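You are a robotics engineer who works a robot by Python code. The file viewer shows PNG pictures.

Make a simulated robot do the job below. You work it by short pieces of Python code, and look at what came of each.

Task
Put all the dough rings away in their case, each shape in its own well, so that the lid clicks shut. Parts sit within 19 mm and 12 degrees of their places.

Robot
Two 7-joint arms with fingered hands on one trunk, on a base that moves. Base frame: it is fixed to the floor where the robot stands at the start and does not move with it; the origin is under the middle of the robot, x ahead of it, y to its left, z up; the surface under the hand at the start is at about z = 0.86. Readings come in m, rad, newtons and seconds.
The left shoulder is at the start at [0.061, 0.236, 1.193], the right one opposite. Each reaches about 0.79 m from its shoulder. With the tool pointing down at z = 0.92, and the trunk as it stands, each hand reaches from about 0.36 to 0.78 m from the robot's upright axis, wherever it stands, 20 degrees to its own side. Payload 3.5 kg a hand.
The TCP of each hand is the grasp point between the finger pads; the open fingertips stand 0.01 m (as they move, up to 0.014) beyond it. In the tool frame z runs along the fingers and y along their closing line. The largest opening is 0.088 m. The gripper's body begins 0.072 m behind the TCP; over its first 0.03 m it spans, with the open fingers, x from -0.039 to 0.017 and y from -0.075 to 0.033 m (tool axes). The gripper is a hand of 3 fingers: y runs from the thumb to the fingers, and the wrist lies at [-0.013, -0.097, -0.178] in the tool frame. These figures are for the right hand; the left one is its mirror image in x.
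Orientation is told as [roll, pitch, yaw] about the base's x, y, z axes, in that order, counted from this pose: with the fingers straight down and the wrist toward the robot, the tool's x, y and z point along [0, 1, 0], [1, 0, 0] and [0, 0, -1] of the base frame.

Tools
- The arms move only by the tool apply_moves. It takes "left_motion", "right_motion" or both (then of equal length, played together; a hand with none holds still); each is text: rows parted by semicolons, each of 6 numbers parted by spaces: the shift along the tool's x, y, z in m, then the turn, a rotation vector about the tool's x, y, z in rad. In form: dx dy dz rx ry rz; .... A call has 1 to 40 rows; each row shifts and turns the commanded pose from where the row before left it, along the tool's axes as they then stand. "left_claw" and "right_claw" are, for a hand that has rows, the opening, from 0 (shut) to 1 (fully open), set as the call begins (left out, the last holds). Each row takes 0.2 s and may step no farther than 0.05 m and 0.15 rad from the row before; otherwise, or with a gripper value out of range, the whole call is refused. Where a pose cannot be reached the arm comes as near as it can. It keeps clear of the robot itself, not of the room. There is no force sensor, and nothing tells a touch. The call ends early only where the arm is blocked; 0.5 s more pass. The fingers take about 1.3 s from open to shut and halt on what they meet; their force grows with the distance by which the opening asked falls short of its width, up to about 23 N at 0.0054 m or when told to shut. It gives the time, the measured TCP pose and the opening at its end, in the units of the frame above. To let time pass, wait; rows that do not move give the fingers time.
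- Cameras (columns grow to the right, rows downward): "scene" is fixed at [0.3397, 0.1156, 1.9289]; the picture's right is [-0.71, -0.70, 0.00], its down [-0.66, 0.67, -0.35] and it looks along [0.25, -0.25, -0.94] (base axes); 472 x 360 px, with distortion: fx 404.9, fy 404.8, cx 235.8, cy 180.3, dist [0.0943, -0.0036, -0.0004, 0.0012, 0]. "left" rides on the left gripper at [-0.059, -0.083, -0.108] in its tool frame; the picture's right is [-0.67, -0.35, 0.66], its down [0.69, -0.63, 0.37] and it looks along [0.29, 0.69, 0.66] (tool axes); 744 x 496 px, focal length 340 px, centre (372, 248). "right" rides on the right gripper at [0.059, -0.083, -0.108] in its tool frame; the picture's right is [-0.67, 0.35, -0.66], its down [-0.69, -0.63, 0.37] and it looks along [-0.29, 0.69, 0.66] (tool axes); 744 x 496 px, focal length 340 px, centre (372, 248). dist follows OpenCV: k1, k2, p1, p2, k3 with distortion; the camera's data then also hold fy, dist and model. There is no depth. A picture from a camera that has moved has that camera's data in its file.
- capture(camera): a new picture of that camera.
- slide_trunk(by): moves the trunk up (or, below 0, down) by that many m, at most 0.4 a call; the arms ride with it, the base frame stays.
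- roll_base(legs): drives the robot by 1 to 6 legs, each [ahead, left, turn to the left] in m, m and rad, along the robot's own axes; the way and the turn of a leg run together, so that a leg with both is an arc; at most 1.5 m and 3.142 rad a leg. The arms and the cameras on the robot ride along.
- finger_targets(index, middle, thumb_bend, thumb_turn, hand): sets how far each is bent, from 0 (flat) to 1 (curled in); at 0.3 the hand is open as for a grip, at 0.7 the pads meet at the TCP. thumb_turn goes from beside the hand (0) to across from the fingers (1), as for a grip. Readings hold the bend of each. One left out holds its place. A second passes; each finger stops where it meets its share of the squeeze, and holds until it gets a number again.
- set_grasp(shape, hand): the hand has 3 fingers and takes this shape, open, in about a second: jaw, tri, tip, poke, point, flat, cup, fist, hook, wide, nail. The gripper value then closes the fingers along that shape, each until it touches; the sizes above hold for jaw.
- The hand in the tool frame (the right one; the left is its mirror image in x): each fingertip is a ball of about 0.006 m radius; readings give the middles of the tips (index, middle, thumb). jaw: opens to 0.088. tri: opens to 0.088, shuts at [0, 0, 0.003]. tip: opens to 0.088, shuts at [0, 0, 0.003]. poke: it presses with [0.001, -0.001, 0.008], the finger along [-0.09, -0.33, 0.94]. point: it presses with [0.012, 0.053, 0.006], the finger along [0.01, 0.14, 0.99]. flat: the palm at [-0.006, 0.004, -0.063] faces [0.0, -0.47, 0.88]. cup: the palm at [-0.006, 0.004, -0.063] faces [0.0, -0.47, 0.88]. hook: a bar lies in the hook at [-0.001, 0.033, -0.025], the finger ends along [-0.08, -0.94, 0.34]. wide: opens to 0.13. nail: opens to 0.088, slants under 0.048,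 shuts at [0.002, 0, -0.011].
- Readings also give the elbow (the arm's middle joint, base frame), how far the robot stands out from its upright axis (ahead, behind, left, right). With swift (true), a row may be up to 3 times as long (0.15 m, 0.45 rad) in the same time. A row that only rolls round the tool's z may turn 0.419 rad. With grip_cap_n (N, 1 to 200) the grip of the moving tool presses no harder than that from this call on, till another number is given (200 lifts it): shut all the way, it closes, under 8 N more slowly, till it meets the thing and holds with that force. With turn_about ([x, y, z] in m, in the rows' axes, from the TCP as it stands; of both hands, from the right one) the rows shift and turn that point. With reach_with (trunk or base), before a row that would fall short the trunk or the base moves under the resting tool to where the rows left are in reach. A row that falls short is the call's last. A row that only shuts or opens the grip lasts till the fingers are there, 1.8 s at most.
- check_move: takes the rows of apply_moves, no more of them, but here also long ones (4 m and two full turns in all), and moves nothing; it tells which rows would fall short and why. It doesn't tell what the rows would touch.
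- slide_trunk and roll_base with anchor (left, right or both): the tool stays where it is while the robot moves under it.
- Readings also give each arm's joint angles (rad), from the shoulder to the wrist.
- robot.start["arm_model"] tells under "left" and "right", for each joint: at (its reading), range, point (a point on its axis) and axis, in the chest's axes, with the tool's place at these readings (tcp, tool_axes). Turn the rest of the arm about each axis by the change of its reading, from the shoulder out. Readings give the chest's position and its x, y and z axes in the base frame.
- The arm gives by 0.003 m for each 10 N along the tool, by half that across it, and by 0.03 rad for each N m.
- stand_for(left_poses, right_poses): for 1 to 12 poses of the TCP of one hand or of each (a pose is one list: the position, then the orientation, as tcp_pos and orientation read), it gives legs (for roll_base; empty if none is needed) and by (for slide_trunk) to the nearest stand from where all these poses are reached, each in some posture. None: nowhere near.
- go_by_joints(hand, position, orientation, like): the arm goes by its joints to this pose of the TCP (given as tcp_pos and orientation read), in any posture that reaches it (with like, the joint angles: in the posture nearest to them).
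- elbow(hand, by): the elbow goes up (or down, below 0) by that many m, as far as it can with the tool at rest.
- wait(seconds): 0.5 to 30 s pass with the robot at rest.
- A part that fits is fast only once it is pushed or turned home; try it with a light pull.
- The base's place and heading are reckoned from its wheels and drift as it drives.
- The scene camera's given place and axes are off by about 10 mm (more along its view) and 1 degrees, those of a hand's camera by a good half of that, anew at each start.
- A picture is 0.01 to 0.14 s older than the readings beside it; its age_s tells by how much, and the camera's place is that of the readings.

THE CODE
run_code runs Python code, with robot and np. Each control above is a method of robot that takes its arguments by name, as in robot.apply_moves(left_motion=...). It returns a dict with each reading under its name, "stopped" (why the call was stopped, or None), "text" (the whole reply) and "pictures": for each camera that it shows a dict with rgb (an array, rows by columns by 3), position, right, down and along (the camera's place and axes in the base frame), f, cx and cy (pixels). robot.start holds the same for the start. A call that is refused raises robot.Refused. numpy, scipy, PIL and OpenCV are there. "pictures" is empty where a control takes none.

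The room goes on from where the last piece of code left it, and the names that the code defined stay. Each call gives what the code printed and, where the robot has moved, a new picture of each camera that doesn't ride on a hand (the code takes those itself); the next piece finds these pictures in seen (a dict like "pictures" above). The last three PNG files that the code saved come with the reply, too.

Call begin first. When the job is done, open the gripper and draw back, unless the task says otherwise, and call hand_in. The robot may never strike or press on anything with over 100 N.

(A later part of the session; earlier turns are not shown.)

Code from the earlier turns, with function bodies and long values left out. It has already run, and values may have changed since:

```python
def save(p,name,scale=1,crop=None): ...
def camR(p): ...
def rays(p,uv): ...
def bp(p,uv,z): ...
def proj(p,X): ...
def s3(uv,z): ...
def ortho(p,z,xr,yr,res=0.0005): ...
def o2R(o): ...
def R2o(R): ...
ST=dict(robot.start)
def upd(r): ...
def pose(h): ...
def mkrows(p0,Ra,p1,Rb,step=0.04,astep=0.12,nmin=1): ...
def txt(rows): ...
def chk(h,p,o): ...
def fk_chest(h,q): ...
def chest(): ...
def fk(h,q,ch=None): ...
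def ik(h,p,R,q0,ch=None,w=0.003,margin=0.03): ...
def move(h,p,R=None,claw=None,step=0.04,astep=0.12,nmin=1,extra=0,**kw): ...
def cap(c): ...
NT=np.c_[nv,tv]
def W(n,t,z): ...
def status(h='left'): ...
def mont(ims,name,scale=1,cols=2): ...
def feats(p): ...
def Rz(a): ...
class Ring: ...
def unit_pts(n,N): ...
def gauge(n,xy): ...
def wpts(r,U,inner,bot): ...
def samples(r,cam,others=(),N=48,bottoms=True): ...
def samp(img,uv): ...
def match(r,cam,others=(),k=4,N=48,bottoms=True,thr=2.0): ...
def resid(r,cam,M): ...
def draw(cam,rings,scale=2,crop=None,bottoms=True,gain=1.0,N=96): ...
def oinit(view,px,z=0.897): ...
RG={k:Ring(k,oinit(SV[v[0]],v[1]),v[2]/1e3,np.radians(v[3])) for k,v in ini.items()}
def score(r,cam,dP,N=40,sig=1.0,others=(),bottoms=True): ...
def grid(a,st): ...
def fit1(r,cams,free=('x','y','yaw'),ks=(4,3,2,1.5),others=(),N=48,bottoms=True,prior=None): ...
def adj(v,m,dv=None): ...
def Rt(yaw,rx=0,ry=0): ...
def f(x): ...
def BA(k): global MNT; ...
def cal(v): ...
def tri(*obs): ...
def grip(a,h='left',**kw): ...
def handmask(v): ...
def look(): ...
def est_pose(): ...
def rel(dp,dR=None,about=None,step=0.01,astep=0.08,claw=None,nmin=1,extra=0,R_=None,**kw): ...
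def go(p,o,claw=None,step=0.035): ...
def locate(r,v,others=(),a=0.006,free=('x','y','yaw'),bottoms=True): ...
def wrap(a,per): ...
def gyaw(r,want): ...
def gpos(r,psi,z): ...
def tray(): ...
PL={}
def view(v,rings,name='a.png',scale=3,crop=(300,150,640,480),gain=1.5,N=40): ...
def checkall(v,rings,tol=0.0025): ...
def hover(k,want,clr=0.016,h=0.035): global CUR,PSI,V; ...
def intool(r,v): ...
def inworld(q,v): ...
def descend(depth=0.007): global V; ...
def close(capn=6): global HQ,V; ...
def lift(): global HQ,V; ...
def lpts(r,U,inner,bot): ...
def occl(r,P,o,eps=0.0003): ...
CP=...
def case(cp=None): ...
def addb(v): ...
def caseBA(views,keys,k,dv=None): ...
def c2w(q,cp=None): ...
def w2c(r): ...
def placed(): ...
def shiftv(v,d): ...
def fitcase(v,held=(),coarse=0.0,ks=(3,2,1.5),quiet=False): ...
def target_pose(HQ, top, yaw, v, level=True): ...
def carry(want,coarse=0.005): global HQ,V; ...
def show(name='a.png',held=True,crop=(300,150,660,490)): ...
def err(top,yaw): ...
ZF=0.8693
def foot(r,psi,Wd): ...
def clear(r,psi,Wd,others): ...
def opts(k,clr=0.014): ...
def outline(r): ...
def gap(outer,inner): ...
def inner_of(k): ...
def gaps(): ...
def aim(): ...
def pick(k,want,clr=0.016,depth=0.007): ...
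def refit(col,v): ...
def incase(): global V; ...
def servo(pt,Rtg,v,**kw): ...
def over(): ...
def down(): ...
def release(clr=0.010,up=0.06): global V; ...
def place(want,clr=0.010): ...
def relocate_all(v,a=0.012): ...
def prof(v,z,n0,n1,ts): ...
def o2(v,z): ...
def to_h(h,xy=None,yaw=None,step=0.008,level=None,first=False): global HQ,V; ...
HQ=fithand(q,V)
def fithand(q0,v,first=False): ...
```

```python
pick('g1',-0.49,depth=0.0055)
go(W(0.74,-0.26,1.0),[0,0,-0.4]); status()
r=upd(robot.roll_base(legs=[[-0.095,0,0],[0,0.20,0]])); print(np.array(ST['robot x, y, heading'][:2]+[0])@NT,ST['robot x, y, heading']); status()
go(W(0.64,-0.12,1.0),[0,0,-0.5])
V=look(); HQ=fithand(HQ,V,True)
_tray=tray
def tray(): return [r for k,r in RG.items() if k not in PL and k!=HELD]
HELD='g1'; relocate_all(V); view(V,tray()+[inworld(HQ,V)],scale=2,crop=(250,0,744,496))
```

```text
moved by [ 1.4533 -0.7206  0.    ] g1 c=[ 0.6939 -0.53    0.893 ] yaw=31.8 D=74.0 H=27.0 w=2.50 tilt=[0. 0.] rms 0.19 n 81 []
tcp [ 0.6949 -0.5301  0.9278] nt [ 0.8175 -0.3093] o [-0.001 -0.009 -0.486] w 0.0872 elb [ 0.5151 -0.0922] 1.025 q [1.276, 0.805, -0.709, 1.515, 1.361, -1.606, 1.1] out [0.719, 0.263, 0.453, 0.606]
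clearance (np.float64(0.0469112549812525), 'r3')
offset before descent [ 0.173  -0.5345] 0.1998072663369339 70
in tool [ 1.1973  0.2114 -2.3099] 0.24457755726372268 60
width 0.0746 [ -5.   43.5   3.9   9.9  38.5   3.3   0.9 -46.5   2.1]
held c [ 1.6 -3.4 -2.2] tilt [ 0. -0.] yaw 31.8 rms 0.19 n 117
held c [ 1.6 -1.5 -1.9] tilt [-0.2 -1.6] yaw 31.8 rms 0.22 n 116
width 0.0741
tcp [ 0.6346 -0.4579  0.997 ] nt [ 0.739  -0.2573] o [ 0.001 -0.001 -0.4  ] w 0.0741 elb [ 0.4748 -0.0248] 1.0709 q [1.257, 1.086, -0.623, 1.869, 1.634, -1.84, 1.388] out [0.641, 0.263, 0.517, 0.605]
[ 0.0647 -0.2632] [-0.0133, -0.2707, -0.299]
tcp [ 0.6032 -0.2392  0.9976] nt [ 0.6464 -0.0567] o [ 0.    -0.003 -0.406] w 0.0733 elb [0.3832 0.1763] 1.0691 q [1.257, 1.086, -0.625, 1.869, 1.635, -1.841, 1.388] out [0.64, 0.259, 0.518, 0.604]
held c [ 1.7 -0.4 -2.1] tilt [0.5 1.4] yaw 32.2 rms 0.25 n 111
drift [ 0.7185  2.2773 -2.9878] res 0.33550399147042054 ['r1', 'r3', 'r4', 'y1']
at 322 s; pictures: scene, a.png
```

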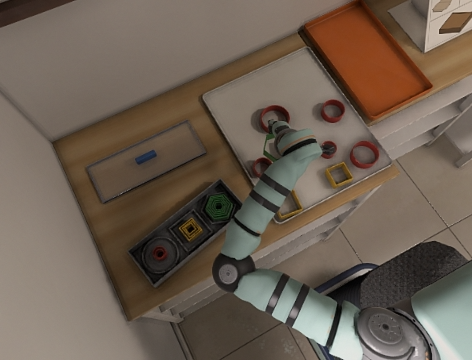

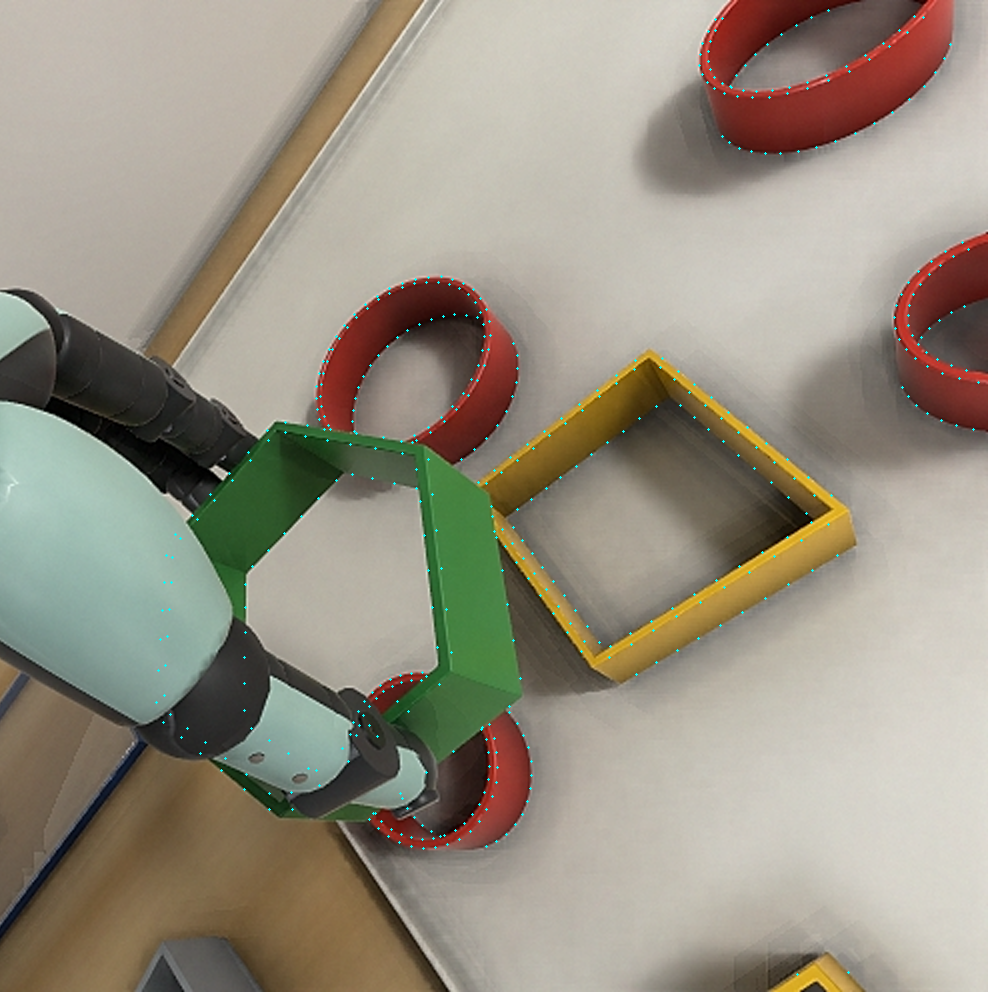

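```python
print(np.array(ST['left_fingertips'])*1e3)
grip(0,grip_cap_n=9); print(ST['left_width'],np.array(ST['left_fingertips'])*1e3)
V=look(); HQ=fithand(HQ,V,True)
carry(0.43); print(np.array(ST['left_fingertips'])*1e3); print(HQ.info); ok=over(); show('a.png'); print(ok, aim())
```

```text
[[ -5.1  43.1   4.2]
 [  8.4  40.2   3.7]
 [  0.6 -42.4   3.5]]
0.0743 [[ -4.   40.9   4.9]
 [  9.7  40.1   2.9]
 [  0.6 -42.4   3.5]]
held c [ 1.8 -0.8 -1.9] tilt [-0.8 -2.6] yaw 31.6 rms 0.23 n 110
case shift [-0.5 -0.5  0.8] dz 0.4 rms 0.31 n 455
tcp [ 0.6046 -0.0968  0.9457] nt [0.607  0.0801] o [0.005 0.005 0.423] w 0.074 elb [0.3196 0.2275] 1.1027 q [1.176, 1.389, -0.813, 1.99, 1.648, -2.035, 2.224] out [0.581, 0.259, 0.561, 0.605]
[[ -4.   40.9   4.9]
 [ 10.2  39.3   2.8]
 [ -1.  -41.8   3.3]]
held c [ 1.6 -1.1 -1.8] tilt [ 2.4 -2.2] yaw 85.4 rms 0.19 n 123
  h=34: off [-0.9 -0.1 33.2] yaw -0.8 slip [ 0.1  0.2 -0. ] held c [ 1.7 -1.  -1.8] tilt [-0.3  0.1] yaw 83.6 rms 0.20 n 118  gaps 1.0 0.9
  h=30: off [-0.3  0.2 30.5] yaw -0.2 slip [-0. -0.  0.] held c [ 1.7 -1.  -1.8] tilt [-0.3  0.1] yaw 84.3 rms 0.15 n 103  gaps 0.5 1.7
  h=30: off [-1.4 -0.2 29.7] yaw 0.2 slip [0. 0. 0.] held c [ 1.7 -1.  -1.8] tilt [0.6 0.1] yaw 84.6 rms 0.20 n 107  gaps 1.4 0.8
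  h=30: off [-0.8 -0.1 29.6] yaw -0.4 slip [ 0.  -0.   0.1] held c [ 1.7 -1.  -1.7] tilt [-0.3 -0.4] yaw 84.1 rms 0.19 n 103  gaps 1.1 1.2
  h=30: off [-0.7 -0.5 30. ] yaw 0.2 slip [-0.  0. -0.] held c [ 1.7 -1.  -1.7] tilt [-0.1  0.2] yaw 84.6 rms 0.18 n 111  gaps 0.7 1.3
False (array([-0.0012,  0.    ]), np.float64(-0.0013721116306327661))
at 328 s; pictures: scene, a.png
```

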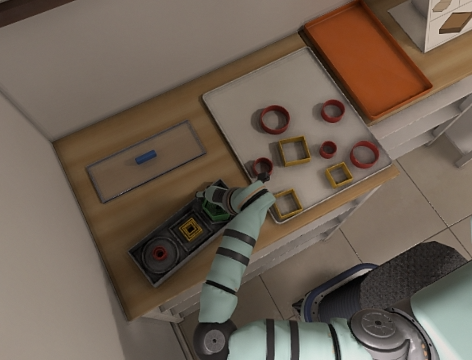

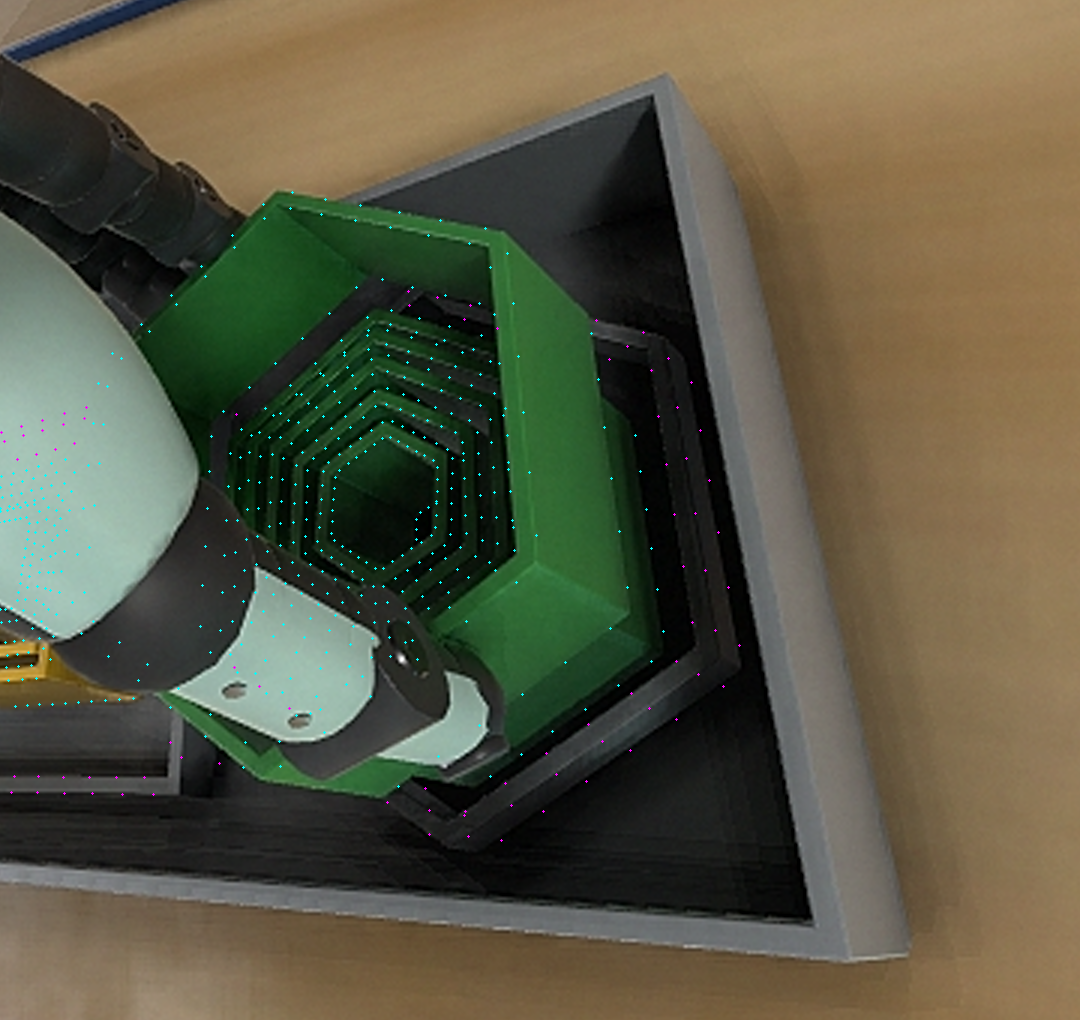

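```python
def stepto(h,xy,dy=0,step=0.002,need=None,n=4):
    for it in range(n):
        e,ey,sl=to_h(h,xy,dy,step=step); g=gaps(); print('  gaps %.1f %.1f'%g)
        tl=np.degrees(np.linalg.norm(inworld(HQ,V).R[:2,2]))
        if np.linalg.norm(sl)>1.6 or abs(e[2]-h*1e3)>2.2 or tl>3: show('b.png'); raise Exception('PROBLEM')
        if need is None or need(g): return
    show('b.png'); raise Exception('not aligned')
def bigdown(hend=0.003):
    w=case()[CUR[0]]; i=inner_of(CUR); xy=(i.c-w.c)[:2]; dy=wrap(i.yaw-w.yaw,2*np.pi/w.n) if w.n else 0
    stepto(0.030,xy*0.85,dy*0.7,need=lambda g:g[0]>1.4)
    stepto(0.023,xy*0.85,dy*0.7)
    stepto(0.0125,xy*0.15,0,step=0.003,need=lambda g:g[1]>1.2)
    stepto(0.007,xy*0.15,0)
    stepto(hend,xy*0.15,0)
bigdown(); show('a.png')
```

```text
h=30: off [-2.   0.2 30. ] yaw -0.2 slip [-0.  -0.  -0.1] held c [ 1.7 -1.  -1.8] tilt [ 0.3 -0.2] yaw 84.2 rms 0.20 n 119  gaps 2.1 0.4
  h=23: off [-1.6  0.1 23. ] yaw -0.1 slip [ 0.  0. -0.] held c [ 1.7 -1.  -1.8] tilt [ 0.3 -0.2] yaw 84.3 rms 0.26 n 68  gaps 1.8 0.7
  h=12: off [-0.7  1.2 13. ] yaw -0.2 slip [-0. -0.  0.] held c [ 1.7 -1.  -1.8] tilt [ 0.3 -0.2] yaw 84.3 rms 0.26 n 83  gaps 0.4 0.9
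  h=12: off [-0.3 -0.1 12.3] yaw -0.2 slip [0. 0. 0.] held c [ 1.7 -1.  -1.8] tilt [ 0.2 -0.1] yaw 84.2 rms 0.27 n 82  gaps 0.7 1.7
  h=7: off [-0.5 -0.8  7.5] yaw 0.3 slip [-0. -0. -0.] held c [ 1.7 -1.  -1.8] tilt [ 0.2 -0.2] yaw 84.7 rms 0.26 n 86  gaps 0.3 1.2
  h=3: off [-1.3 -0.7  1.7] yaw 0.6 slip [-0.4 -0.1 -0.1] held c [ 1.3 -1.1 -1.9] tilt [ 0.2 -0.1] yaw 85.0 rms 0.29 n 90  gaps 0.9 0.5
at 334 s; pictures: scene, a.png
```

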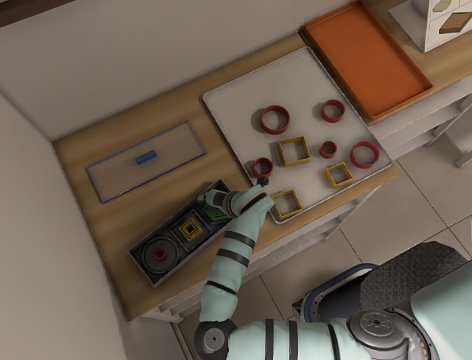

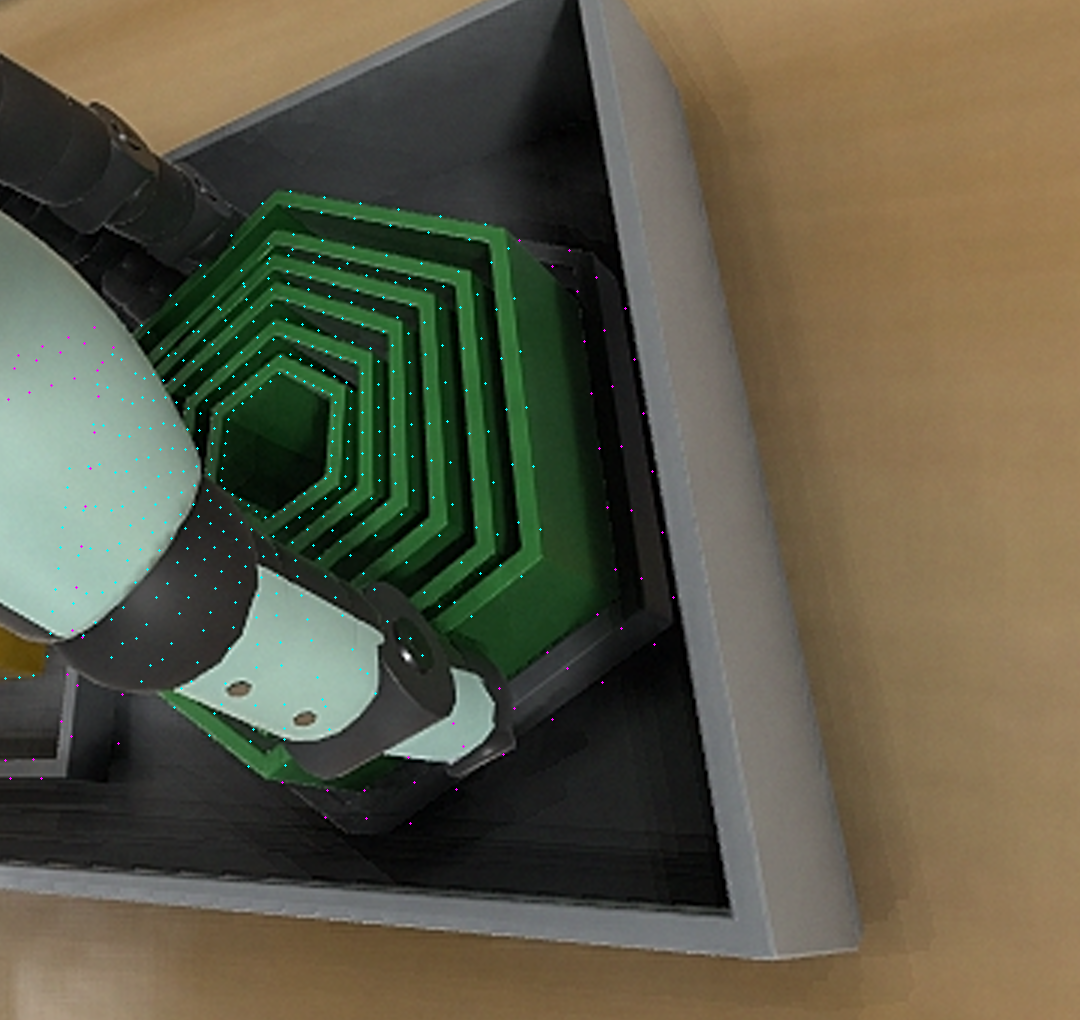

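```python
release(0.007); HELD=None; show('a.png',held=False); print(CP['x'],CP['y'],CP['yaw'])
for k in ('r5','r4','r3','r2','r1','y3','y2','y1'): opts(k)
```

```text
width 0.082 cy -0.0010920170259076558
PLACED g1 top z 0.8971 tilt [0.  0.1] 105
state  g1(-0.9,-0.4,0.6°|0.29,105) g2(-2.0,0.2,0.3°|0.28,103) g3(-0.7,0.7,-0.1°|0.25,105) g4(-0.1,0.6,-0.9°|0.21,116) g5(-0.6,0.5,-1.5°|0.19,137) g6(-0.9,0.3,-4.9°|0.14,144)
0.612688020191112 0.0031351739518255656 -0.09695473226965418
r5: -1.40:23  -1.13:18  -0.87:12  -0.61:8  -0.35:8  -0.09:10  0.17:14  0.44:14  0.70:11(X)  
r4: -1.40:19  -1.13:27  -0.87:37  -0.61:39  -0.35:38  -0.09:33  0.17:24  0.44:17  0.70:12  
r3: -1.40:55  -1.13:50  -0.87:50  -0.61:55  -0.35:65  -0.09:70  0.17:76  0.44:74(X)  0.70:63(X)  
r2: -1.40:15  -1.13:25  -0.87:37  -0.61:50  -0.35:47  -0.09:33  0.17:23  0.44:18  0.70:11  
r1: -1.40:28  -1.13:16  -0.87:9  -0.61:7  -0.35:9  -0.09:15  0.17:24  0.44:37  0.70:51  
y3: -0.39:8  
y2: -0.42:39  
y1: -0.59:11
at 338 s; pictures: scene, a.png
```

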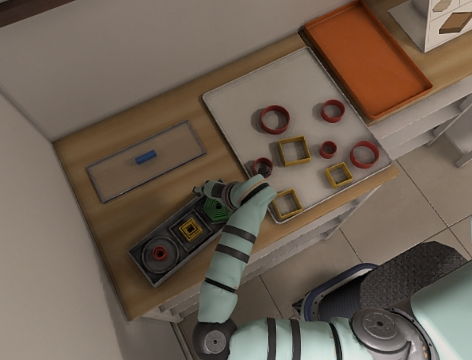

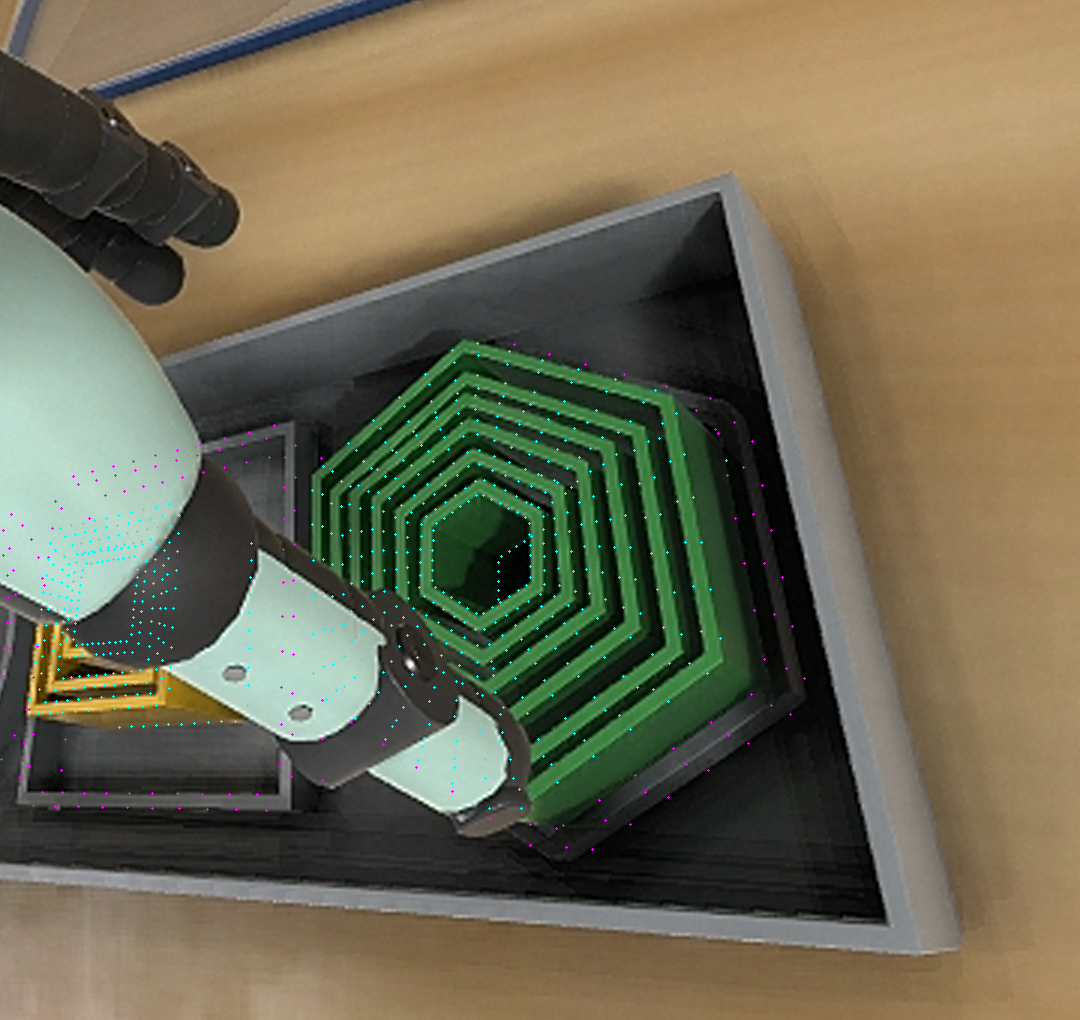

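```python
def close(capn=8):
    global V,HQ
    q0=intool(RG[CUR],V)
    grip(0,grip_cap_n=capn); print('width',ST['left_width'],np.array(ST['left_fingertips']).ravel()*1e3)
    V=look(); HQ=fithand(q0,V,True)
def over():
    xy,dy=aim(); xy=xy*1.3; to_h(0.034,xy,dy,step=0.008); print('  gaps %.1f %.1f'%gaps())
    for it in range(5):
        to_h(0.030,xy,dy,step=0.002); g=gaps(); print('  gaps %.1f %.1f'%g)
        if g[0]>1.4: return True
    return False
def down():
    xy,dy=aim(); xy=xy*1.3
    for h in (0.023,0.005,0.0005):
        f=1 if h>0.015 else 0.4
        e,ey,sl=to_h(h,xy*f,dy*f,step=0.002 if h>0.02 or h<0.004 else 0.004); g=gaps(); print('  gaps %.1f %.1f'%g)
        tl=np.degrees(np.linalg.norm(inworld(HQ,V).R[:2,2]))
        if np.linalg.norm(sl)>1.6 or abs(e[2]-h*1e3)>2.2 or tl>3: print('PROBLEM'); return False
    return True
pick('r5',-1.13,depth=0.0065); place(-0.2)
```

```text
moved by [-0.0843  0.5405  0.    ] r5 c=[ 0.4976 -0.4344  0.893 ] yaw=-0.4 D=44.0 H=27.0 w=2.50 tilt=[0. 0.] rms 0.35 n 99 []
tcp [ 0.4966 -0.4362  0.9252] nt [ 0.6006 -0.276 ] o [-0.003  0.003 -1.128] w 0.0615 elb [0.4349 0.0527] 1.0099 q [1.299, 0.613, -0.791, 1.775, 1.499, -1.611, 0.895] out [0.587, 0.259, 0.39, 0.606]
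clearance (np.float64(0.016389992646065145), 'y3')
offset before descent [-0.4952 -0.0976] 0.4601399046494128 96
in tool [ 0.8111  1.7682 -5.0368] 0.2780626824851907 65
width 0.0378 [ -5.2  23.1   3.2   9.4  23.    3.    0.3 -28.2   2.9]
held c [ 0.3 -1.5 -4.4] tilt [-0.2 -0.3] yaw -0.5 rms 0.17 n 106
held c [ 0.2 -1.7 -4.5] tilt [2.3 1. ] yaw -0.5 rms 0.18 n 97
width 0.0369
case shift [-0.7  1.   0.5] dz 0.9 rms 0.24 n 395
tcp [0.6234 0.0968 0.9459] nt [0.5697 0.271 ] o [-0.005  0.002 -0.199] w 0.0368 elb [0.1831 0.2751] 1.105 q [0.073, 1.627, 0.206, 1.627, 1.817, -1.178, 0.552] out [0.549, 0.259, 0.609, 0.604]
  h=34: off [ 0.7 -0.2 32.9] yaw 0.0 slip [-0.   0.1  0.1] held c [-0.2 -1.4 -4.7] tilt [0.  0.1] yaw 53.3 rms 0.26 n 98  gaps 1.4 21.2
  h=30: off [-0.  -1.  29.9] yaw 0.0 slip [-0.  -0.  -0.1] held c [-0.2 -1.4 -4.8] tilt [0. 0.] yaw 53.3 rms 0.28 n 98  gaps 1.3 20.9
  h=30: off [ 1.6 -1.1 30.1] yaw 0.0 slip [0.  0.1 0.2] held c [-0.2 -1.3 -4.6] tilt [ 0.1 -0. ] yaw 53.3 rms 0.22 n 99  gaps 2.1 20.0
  h=23: off [ 0.3 -0.8 22.5] yaw 0.0 slip [-0.  -0.  -0.1] held c [-0.2 -1.4 -4.7] tilt [0.1 0.1] yaw 53.3 rms 0.28 n 44  gaps 1.5 21.1
  h=5: off [-1.6 -0.6  4.5] yaw 0.0 slip [-0.3 -0.7  0. ] held c [-0.5 -2.1 -4.7] tilt [0.2 0.1] yaw 53.3 rms 0.22 n 51  gaps -0.3 20.2
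  h=0: off [ 0.2 -0.2  0.8] yaw 0.0 slip [-0.1 -0.   0. ] held c [-0.6 -2.1 -4.6] tilt [0.2 0.1] yaw 53.3 rms 0.24 n 50  gaps 1.1 21.7
width 0.0565 cy -0.0021183003278446317
PLACED r5 top z 0.8967 tilt [ 0.  -0.4] 135
state  r5(0.8,-0.3,0.0°|0.29,136) r6(1.3,-1.3,0.0°|0.34,122) r7(-0.7,-0.5,0.0°|0.28,152)
at 362 s; pictures: scene, b.png
```

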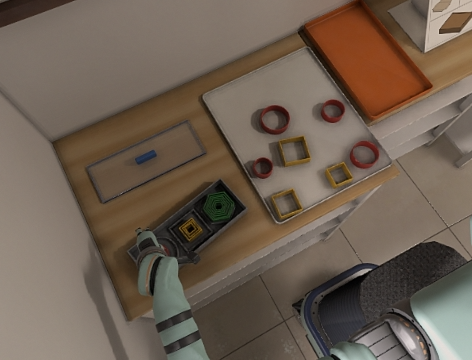

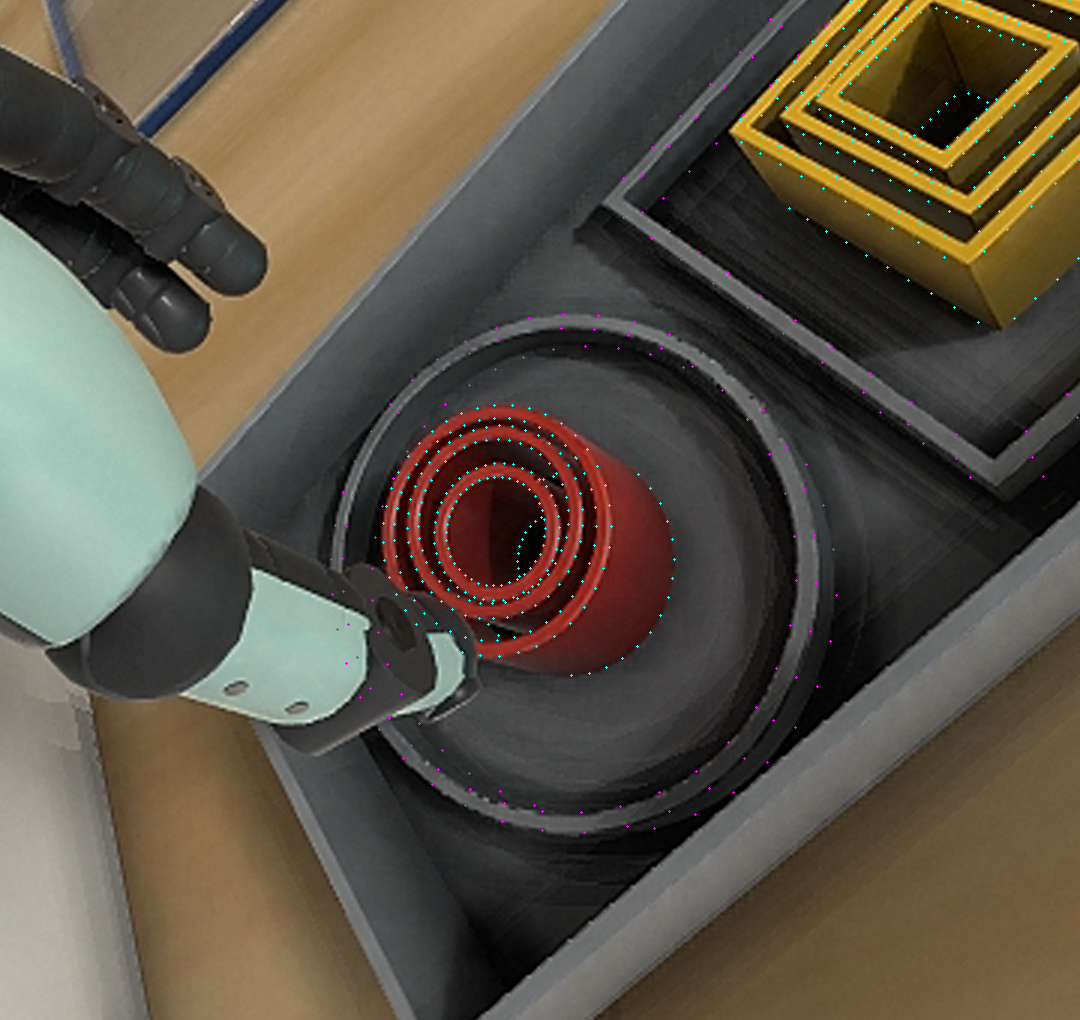

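```python
pick('y3',-0.39,depth=0.0065); place(-0.1)
```

```text
moved by [1.7282 0.6804 0.    ] y3 c=[ 0.428  -0.3942  0.893 ] yaw=-22.2 D=54.0 H=27.0 w=2.50 tilt=[0. 0.] rms 0.17 n 90 []
tcp [ 0.4266 -0.392   0.9284] nt [ 0.5209 -0.2536] o [ 0.001 -0.004 -0.382] w 0.0707 elb [0.4519 0.0504] 1.0641 q [1.494, 0.667, -1.093, 2.154, 1.62, -2.211, 2.342] out [0.517, 0.259, 0.377, 0.606]
clearance (np.float64(0.039673307988670144), 'y1')
offset before descent [-0.3809 -0.6533] 0.14625408170147783 73
in tool [ 0.864   0.5259 -4.4937] 0.22240288081853068 52
width 0.052 [ -5.3  29.5   4.4   8.8  31.    3.1  -0.6 -34.4   3.3]
held c [ 1.4 -1.4 -4. ] tilt [ 0.1 -0.1] yaw -22.4 rms 0.22 n 92
held c [ 1.3 -0.7 -4.3] tilt [0.2 0.9] yaw -21.6 rms 0.11 n 123
width 0.0488
case shift [-1.2 -0.2 -3.4] dz -0.4 rms 0.26 n 391
tcp [ 0.612  -0.0002  0.9441] nt [0.5865 0.1748] o [ 0.003 -0.002 -0.107] w 0.0487 elb [0.2172 0.2691] 1.1144 q [0.492, 1.616, -0.246, 1.883, 1.559, -1.272, 1.1] out [0.571, 0.259, 0.598, 0.602]
  h=34: off [-0.6  1.8 35.4] yaw 0.2 slip [ 0.  -0.1 -0.3] held c [ 1.2 -0.7 -4.3] tilt [ 0.4 -0.2] yaw -5.4 rms 0.09 n 123  gaps 0.7 10.3
  h=30: off [-1.3  0.  30.3] yaw -0.1 slip [-0.  -0.1 -0. ] held c [ 1.1 -0.8 -4.3] tilt [0.  0.7] yaw -5.6 rms 0.14 n 126  gaps 2.0 10.8
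  h=23: off [-1.1  0.1 23.1] yaw -0.2 slip [-0.  -0.1 -0.2] held c [ 1.1 -0.9 -4.5] tilt [0.  0.7] yaw -5.8 rms 0.09 n 69  gaps 1.9 10.9
  h=5: off [-1.5  0.9  6.3] yaw 0.3 slip [0. 0. 0.] held c [ 1.1 -0.8 -4.5] tilt [0.1 0.6] yaw -5.3 rms 0.22 n 71  gaps 1.7 10.5
  h=0: off [-1.3 -0.2  0.5] yaw 0.1 slip [ 0.1  0.2 -0.1] held c [ 1.2 -0.6 -4.6] tilt [0.2 0.6] yaw -5.4 rms 0.23 n 72  gaps 2.1 10.8
width 0.0641 cy -0.0006174772494237602
PLACED y3 top z 0.8971 tilt [ 0.1 -0.1] 138
state  y3(-0.8,0.3,0.3°|0.31,137) y4(-1.4,0.3,0.5°|0.34,113) y5(-1.7,-0.6,0.4°|0.36,127) y6(0.2,-0.2,-1.2°|0.25,159)
at 386 s; pictures: scene, b.png
```

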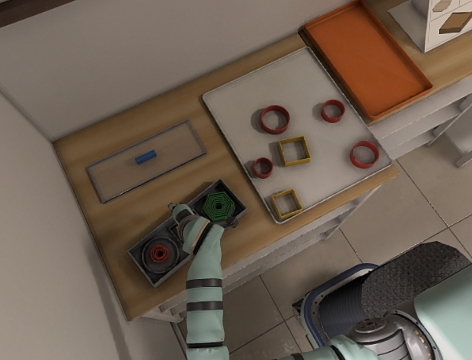

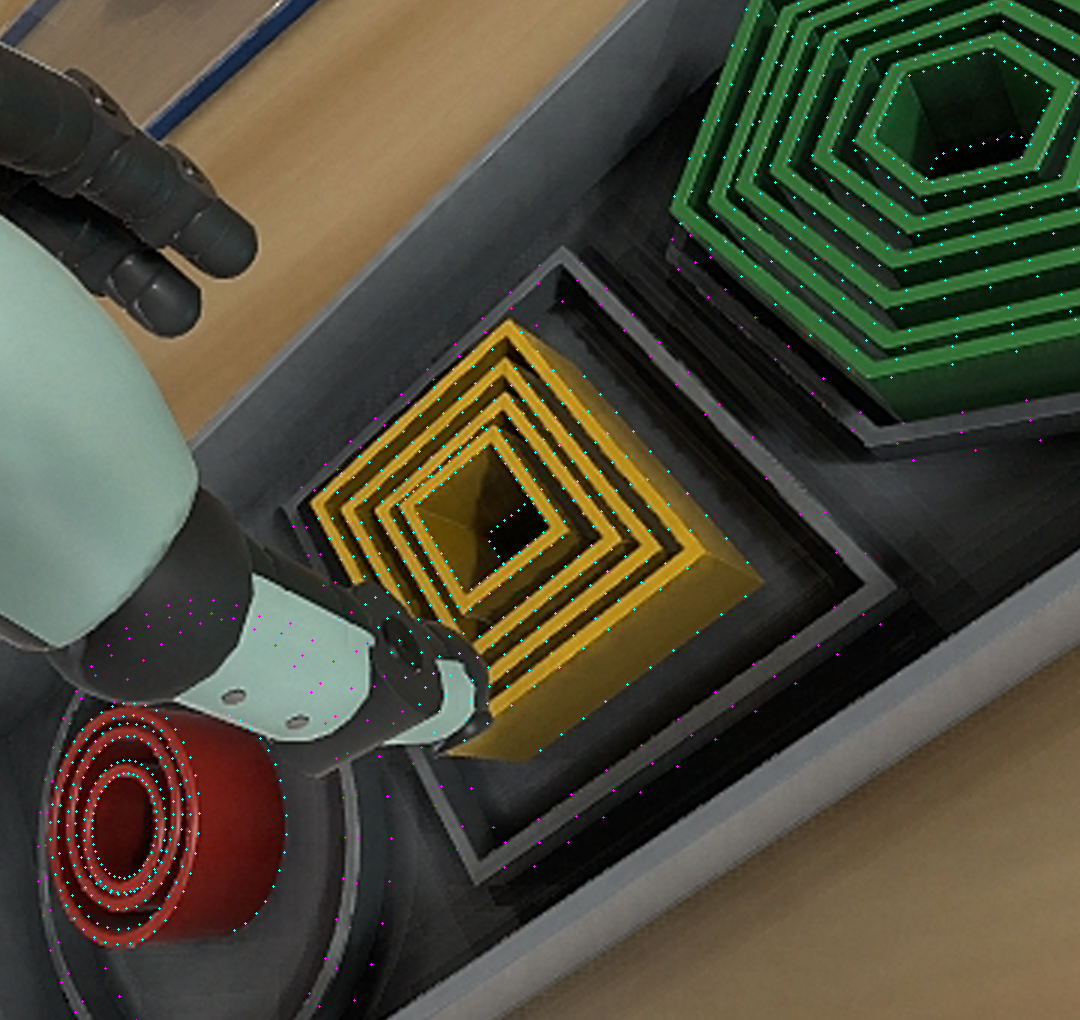

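```python
pick('y2',-0.42,depth=0.006)
w=case()['y']; print(chk('left',np.r_[w.c[:2],0.96],[0,0,-1.66])[:200])
place(-1.66,0.009)
```

```text
moved by [ 1.2061 -1.1539  0.    ] y2 c=[ 0.4758 -0.2323  0.893 ] yaw=-24.4 D=64.0 H=27.0 w=2.50 tilt=[0. 0.] rms 0.30 n 83 []
tcp [ 0.4751 -0.2317  0.929 ] nt [ 0.5215 -0.0862] o [ 0.001  0.    -0.426] w 0.0798 elb [0.3394 0.2065] 1.0503 q [1.031, 1.187, -0.7, 2.384, 1.501, -1.859, 1.766] out [0.517, 0.259, 0.543, 0.604]
clearance (np.float64(0.03684624807202824), 'r4')
offset before descent [-1.1652 -0.1966] 0.271692242475214 74
in tool [ 1.654  -0.2621 -3.2836] 0.18241316308946043 58
width 0.0619 [ -5.   35.8   4.1   8.8  36.6   3.3   0.2 -36.9   2.9]
held c [ 1.9 -0.5 -3. ] tilt [ 0.1 -0.1] yaw -23.9 rms 0.15 n 108
held c [ 2.  -0.4 -3.3] tilt [0.4 0.8] yaw -24.1 rms 0.17 n 112
width 0.0592
every row is in reach
left fingertips at the last pose, as now bent (base frame): [[0.604, -0.035, 0.956], [0.618, -0.037, 0.956], [0.615, 0.037, 0.956]]
case shift [-0.   1.4 -0. ] dz 0.2 rms 0.21 n 313
tcp [ 0.6081 -0.0018  0.9435] nt [0.5832 0.1722] o [-0.001  0.002 -1.67 ] w 0.0592 elb [0.298 0.237] 1.05 q [0.841, 1.281, -0.222, 1.222, 2.604, -2.107, -0.539] out [0.561, 0.259, 0.597, 0.604]
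  h=34: off [-2.5 -0.5 34.6] yaw 0.1 slip [0.1 0.5 0.7] held c [ 2.  -0.4 -3.5] tilt [ 0. -0.] yaw -95.5 rms 0.17 n 135  gaps 0.8 4.6
  h=30: off [-0.8 -0.5 30.3] yaw -0.9 slip [ 0.4  0.1 -0. ] held c [ 2.4 -0.4 -3.5] tilt [0.5 0.2] yaw -96.5 rms 0.21 n 134  gaps 1.2 5.9
  h=30: off [-1.  -0.1 30.2] yaw 0.1 slip [-0.   0.  -0.1] held c [ 2.3 -0.4 -3.6] tilt [ 0.3 -0.4] yaw -95.5 rms 0.25 n 132  gaps 2.0 6.1
  h=23: off [-1.2 -0.2 22.7] yaw -0.0 slip [0.  0.  0.1] held c [ 2.3 -0.3 -3.5] tilt [ 0.5 -0.2] yaw -95.5 rms 0.21 n 83  gaps 1.8 6.0
  h=5: off [-1.1 -0.6  4.6] yaw 0.2 slip [-0.1  0.1  0.2] held c [ 2.3 -0.2 -3.3] tilt [ 0.5 -0.1] yaw -95.4 rms 0.38 n 85  gaps 1.6 6.0
  h=0: off [0.3 0.4 1.4] yaw 0.2 slip [-0.1  0.  -0. ] held c [ 2.2 -0.2 -3.3] tilt [ 0.5 -0.1] yaw -95.4 rms 0.65 n 85  gaps 1.4 6.7
width 0.0729 cy -0.0001935242095713333
PLACED y2 top z 0.8975 tilt [-0.1 -0.4] 131
state  y2(0.6,-0.0,0.2°|0.46,130) y3(-0.9,-0.7,0.3°|0.34,112) y4(-1.7,-0.7,0.4°|0.34,123) y5(-2.0,-1.8,0.4°|0.37,143) y6(-0.0,-1.3,-1.2°|0.35,158)
at 407 s; pictures: scene, b.png
```

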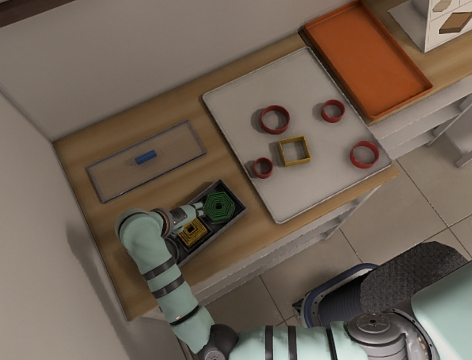

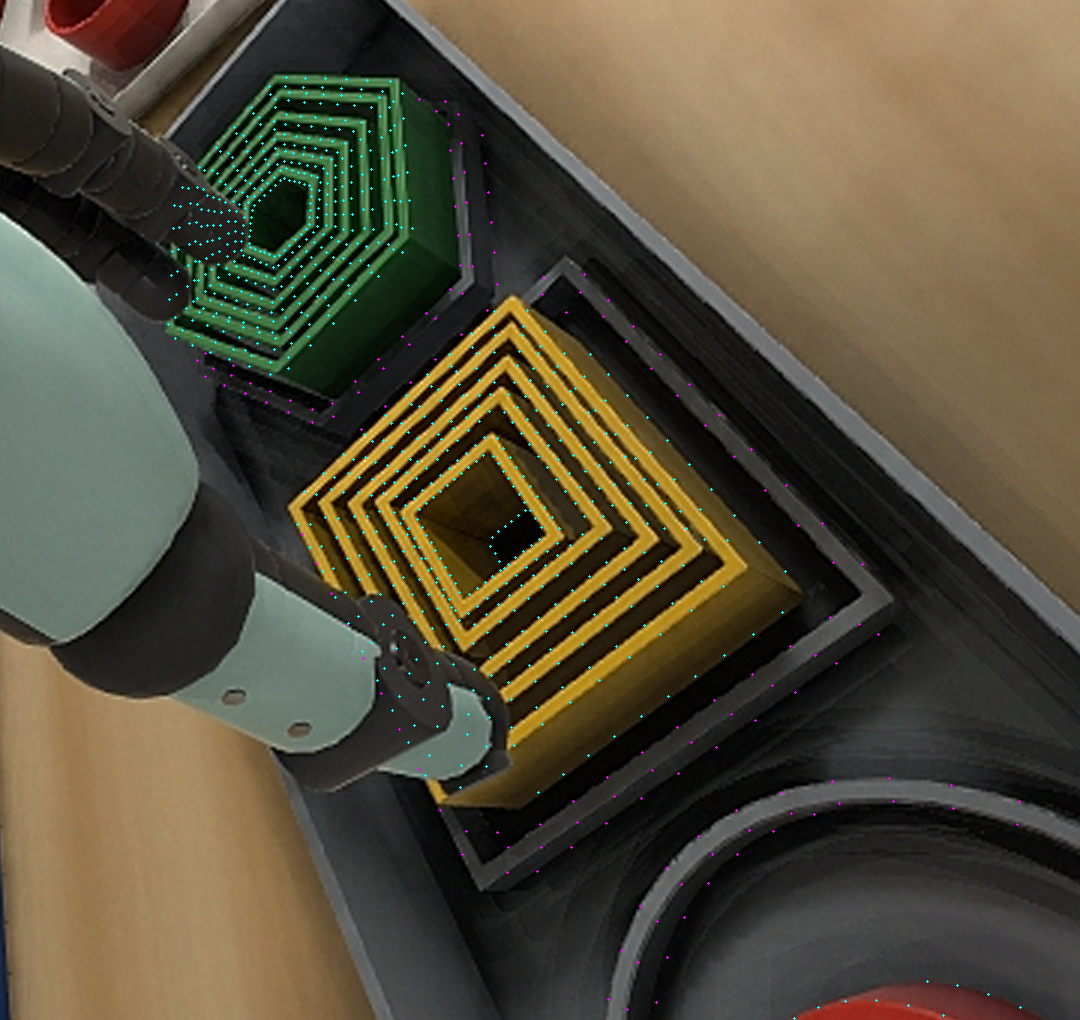

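```python
ZF=0.8700
for q in PL.values(): q.c[2]=ZF+0.027
refit('y',V); refit('g',V)
pick('y1',-0.59,clr=0.0135,depth=0.0055); carry(-1.66); refit('y',V)
w=case()['y']; i=inner_of('y1'); to_h(0.034,(i.c-w.c)[:2]*0.85,0); print(gaps())
bigdown(); show('a.png')
```

```text
state  y2(0.5,0.4,0.3°|0.39,133) y3(-1.1,-0.3,0.2°|0.48,112) y4(-1.8,-0.4,0.4°|0.36,123) y5(-2.1,-1.4,0.3°|0.40,143) y6(-0.2,-1.0,-1.3°|0.36,158)
state  g1(-1.2,-1.1,0.7°|0.14,100) g2(-2.2,-0.6,0.4°|0.23,108) g3(-0.9,-0.2,-0.0°|0.21,110) g4(-0.3,-0.3,-1.0°|0.17,108) g5(-0.8,-0.3,-1.3°|0.10,103) g6(-1.0,-0.6,-4.2°|0.20,104)
moved by [1.1555 0.0715 0.    ] y1 c=[ 0.5656 -0.3649  0.893 ] yaw=-33.8 D=74.0 H=27.0 w=2.50 tilt=[0. 0.] rms 0.19 n 77 []
tcp [ 0.5641 -0.3632  0.9285] nt [ 0.6444 -0.1867] o [-0.003  0.006 -0.583] w 0.0819 elb [0.4245 0.0986] 1.0294 q [1.299, 0.777, -0.822, 1.805, 1.405, -1.744, 1.395] out [0.642, 0.259, 0.436, 0.605]
clearance (np.float64(0.010448339899280568), 'r1')
offset before descent [ 0.8112 -0.3307] 0.3091515701925463 72
in tool [ 0.7706  0.1575 -2.241 ] 0.30540408903299426 61
width 0.0784 [ -5.   45.9   4.6   9.6  39.    3.5   0.1 -46.5   3.2]
held c [ 0.7 -1.2 -2.6] tilt [0. 0.] yaw -33.9 rms 0.17 n 125
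held c [ 0.5  0.3 -2.3] tilt [-0.3 -0.7] yaw -33.7 rms 0.25 n 128
width 0.0772
case shift [-0.5 -0.1  0.3] dz 0.7 rms 0.22 n 295
tcp [0.6109 0.0001 0.9436] nt [0.5854 0.1748] o [-0.003  0.002 -1.668] w 0.0774 elb [0.2981 0.2355] 1.0545 q [0.859, 1.288, -0.248, 1.199, 2.615, -2.101, -0.557] out [0.563, 0.259, 0.6, 0.604]
state  y2(0.7,0.4,0.1°|0.22,88) y3(-1.3,-0.3,0.5°|0.22,61) y4(-1.8,-0.4,0.4°|0.33,82) y5(-2.1,-1.4,0.2°|0.36,100) y6(-0.1,-0.8,-1.2°|0.35,139)
  h=34: off [ 0.7  0.7 34.6] yaw -0.0 slip [-0.1 -0.1 -0. ] held c [ 0.8  0.2 -2.3] tilt [-0.4 -0. ] yaw -95.5 rms 0.27 n 141(np.float64(2.096881035013827), np.float64(1.3736100369862863))
  h=30: off [ 1.7  0.7 30.2] yaw 0.5 slip [-0.   0.  -0.1] held c [ 0.8  0.2 -2.4] tilt [-0.3 -0.2] yaw -95.0 rms 0.33 n 149  gaps 1.3 0.2
  h=30: off [ 1.2  0.2 29.3] yaw -0.0 slip [0.  0.1 0.1] held c [ 0.8  0.3 -2.4] tilt [0.2 0.2] yaw -95.6 rms 0.31 n 144  gaps 1.9 1.0
  h=23: off [ 0.2  0.  23.2] yaw -0.1 slip [-0.  -0.1 -0.1] held c [ 0.8  0.2 -2.5] tilt [0.2 0.3] yaw -95.6 rms 0.24 n 102  gaps 2.0 1.9
  h=12: off [-1.   0.7 12.9] yaw 0.6 slip [-0.3 -0.   0. ] held c [ 0.4  0.2 -2.4] tilt [0.  0.3] yaw -95.0 rms 0.26 n 100  gaps 0.6 0.7
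  h=12: off [ 0.5  0.7 12.2] yaw -0.1 slip [ 0.1  0.  -0. ] held c [ 0.6  0.2 -2.5] tilt [0.1 0.2] yaw -95.6 rms 0.31 n 100  gaps 2.1 1.4
  h=7: off [ 0.5 -0.1  7. ] yaw -0.2 slip [ 0.  0. -0.] held c [ 0.6  0.2 -2.5] tilt [0.2 0. ] yaw -95.7 rms 0.32 n 100  gaps 1.9 1.5
  h=3: off [ 0.5 -0.   3.3] yaw -1.0 slip [ 0.5 -0.3 -0. ] held c [ 1.1 -0.1 -2.5] tilt [0.  0.1] yaw -96.5 rms 0.35 n 102  gaps 1.5 1.0
at 428 s; pictures: scene, a.png
```

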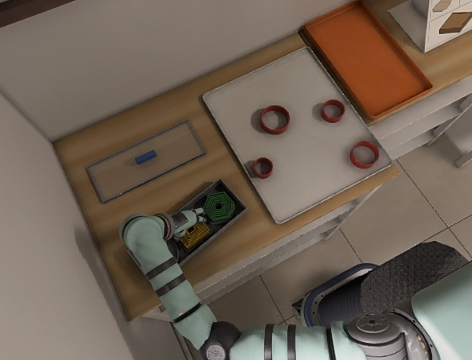

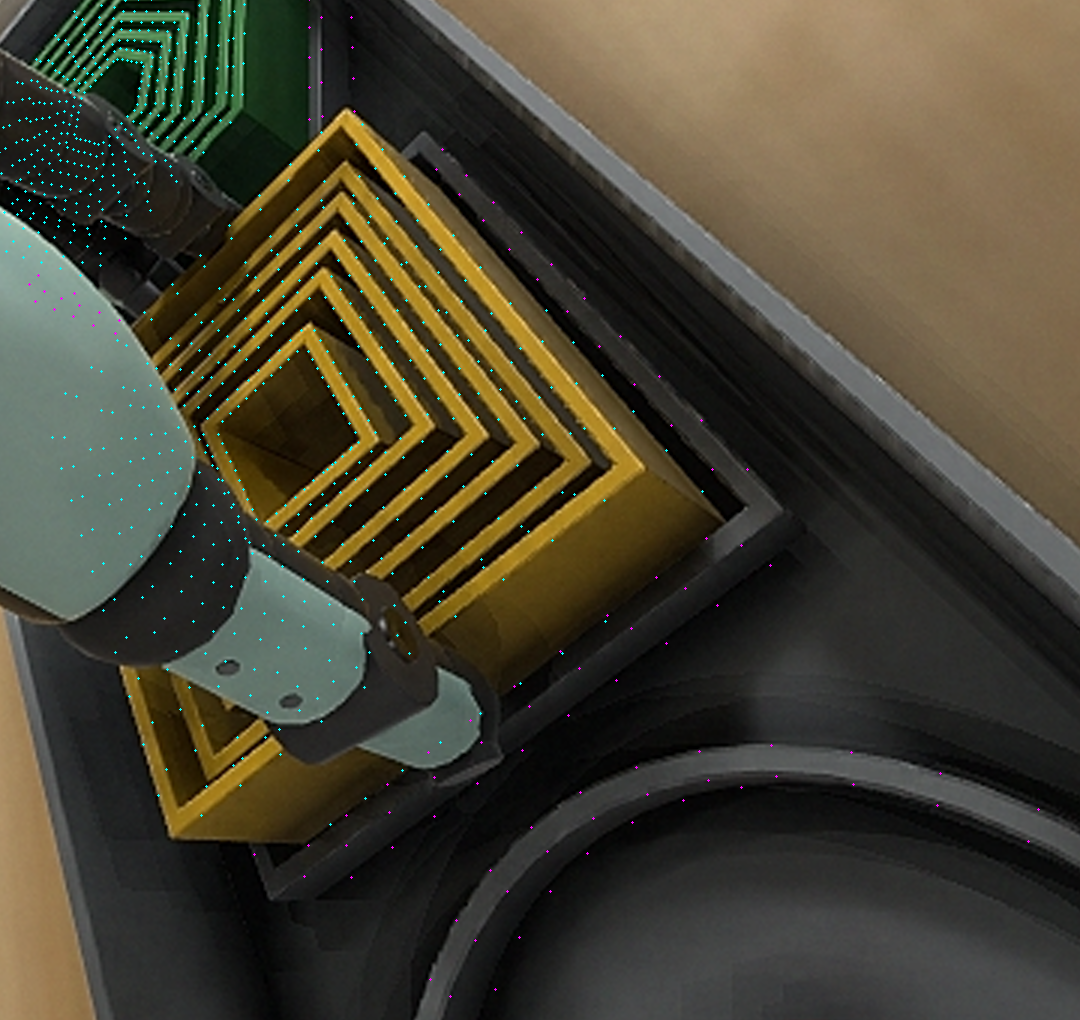

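```python
stepto(0.001,[0,0]); print(ST['left_width']); release(0.012); show('a.png',held=False)
pick('r4',-0.5,depth=0.0065); place(-0.5)
```

```text
h=1: off [-0.6  0.1  1.7] yaw 0.2 slip [ 0. -0. -0.] held c [ 1.1 -0.1 -2.5] tilt [0.2 0.1] yaw -95.3 rms 0.38 n 102  gaps 1.2 1.4
0.0767
width 0.0865 cy -9.379324927852191e-05
PLACED y1 top z 0.8967 tilt [0.1 0.1] 101
state  y1(-0.3,-0.0,0.4°|0.27,101) y2(0.5,0.3,0.2°|0.49,103) y3(-1.1,-0.3,0.2°|0.45,114) y4(-1.9,-0.3,0.4°|0.39,126) y5(-2.1,-1.4,0.3°|0.42,144) y6(-0.2,-0.9,-1.3°|0.37,158)
moved by [ 1.3132 -1.0023  0.    ] r4 c=[ 0.5944 -0.2657  0.893 ] yaw=-0.4 D=54.0 H=27.0 w=2.50 tilt=[0. 0.] rms 0.17 n 97 []
tcp [ 0.5935 -0.2663  0.9271] nt [ 0.6449 -0.0855] o [ 0.003  0.006 -0.501] w 0.07 elb [0.3798 0.1663] 1.0374 q [1.15, 1.014, -0.712, 1.883, 1.443, -1.658, 1.286] out [0.639, 0.259, 0.508, 0.605]
clearance (np.float64(0.06785136159160599), 'r1')
offset before descent [-0.5022 -0.6116] 0.25057900178715153 86
in tool [ 2.4108  2.1676 -2.6155] 0.2425540378007401 65
width 0.0499 [ -5.4  30.6   3.9   8.4  30.5   3.7   0.4 -32.7   2.7]
held c [ 2.2  0.4 -3. ] tilt [ 0.  -0.2] yaw -0.4 rms 0.17 n 106
held c [ 2.2  1.1 -3. ] tilt [-0.7 -1.4] yaw -0.5 rms 0.19 n 100
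width 0.0481
case shift [-0.1 -1.8 -0.9] dz -0.1 rms 0.22 n 359
tcp [0.6209 0.0991 0.9463] nt [0.5666 0.2725] o [-0.002 -0.003 -0.503] w 0.0474 elb [0.1857 0.2749] 1.1029 q [0.134, 1.599, 0.136, 1.515, 2.066, -1.182, 0.07] out [0.552, 0.259, 0.627, 0.603]
  h=34: off [ 0.2  0.2 34.7] yaw 0.0 slip [-0.2 -0.2 -0. ] held c [ 2.2  0.5 -3.2] tilt [1.1 1.2] yaw -1.1 rms 0.24 n 95  gaps 1.6 16.6
  h=30: off [ 0.   0.3 29.6] yaw 0.0 slip [-0. -0.  0.] held c [ 2.2  0.5 -3.2] tilt [0.3 0.4] yaw -1.0 rms 0.25 n 97  gaps 1.5 16.7
  h=23: off [ 0.7  0.8 23. ] yaw 0.0 slip [-0.  0. -0.] held c [ 2.2  0.5 -3.2] tilt [0.3 0.4] yaw -1.1 rms 0.33 n 43  gaps 1.4 15.9
  h=5: off [-0.  -0.5  4.7] yaw 0.0 slip [-0.2 -0.2  0.1] held c [ 2.   0.3 -3.1] tilt [0.3 0.4] yaw -1.1 rms 0.23 n 51  gaps 1.6 16.4
  h=0: off [-0.7 -0.9  0. ] yaw 0.0 slip [0.1 0.2 0.2] held c [ 2.1  0.6 -2.9] tilt [0.3 0.3] yaw -1.1 rms 0.23 n 56  gaps 0.8 15.8
width 0.0655 cy 0.0005553129433899482
PLACED r4 top z 0.8969 tilt [ 0.  -0.3] 133
state  r4(-0.9,-0.8,0.0°|0.26,133) r5(0.4,-0.5,0.0°|0.35,114) r6(0.9,-1.5,0.0°|0.37,139) r7(-1.1,-0.7,0.0°|0.26,156)
at 453 s; pictures: scene, a.png, b.png
```

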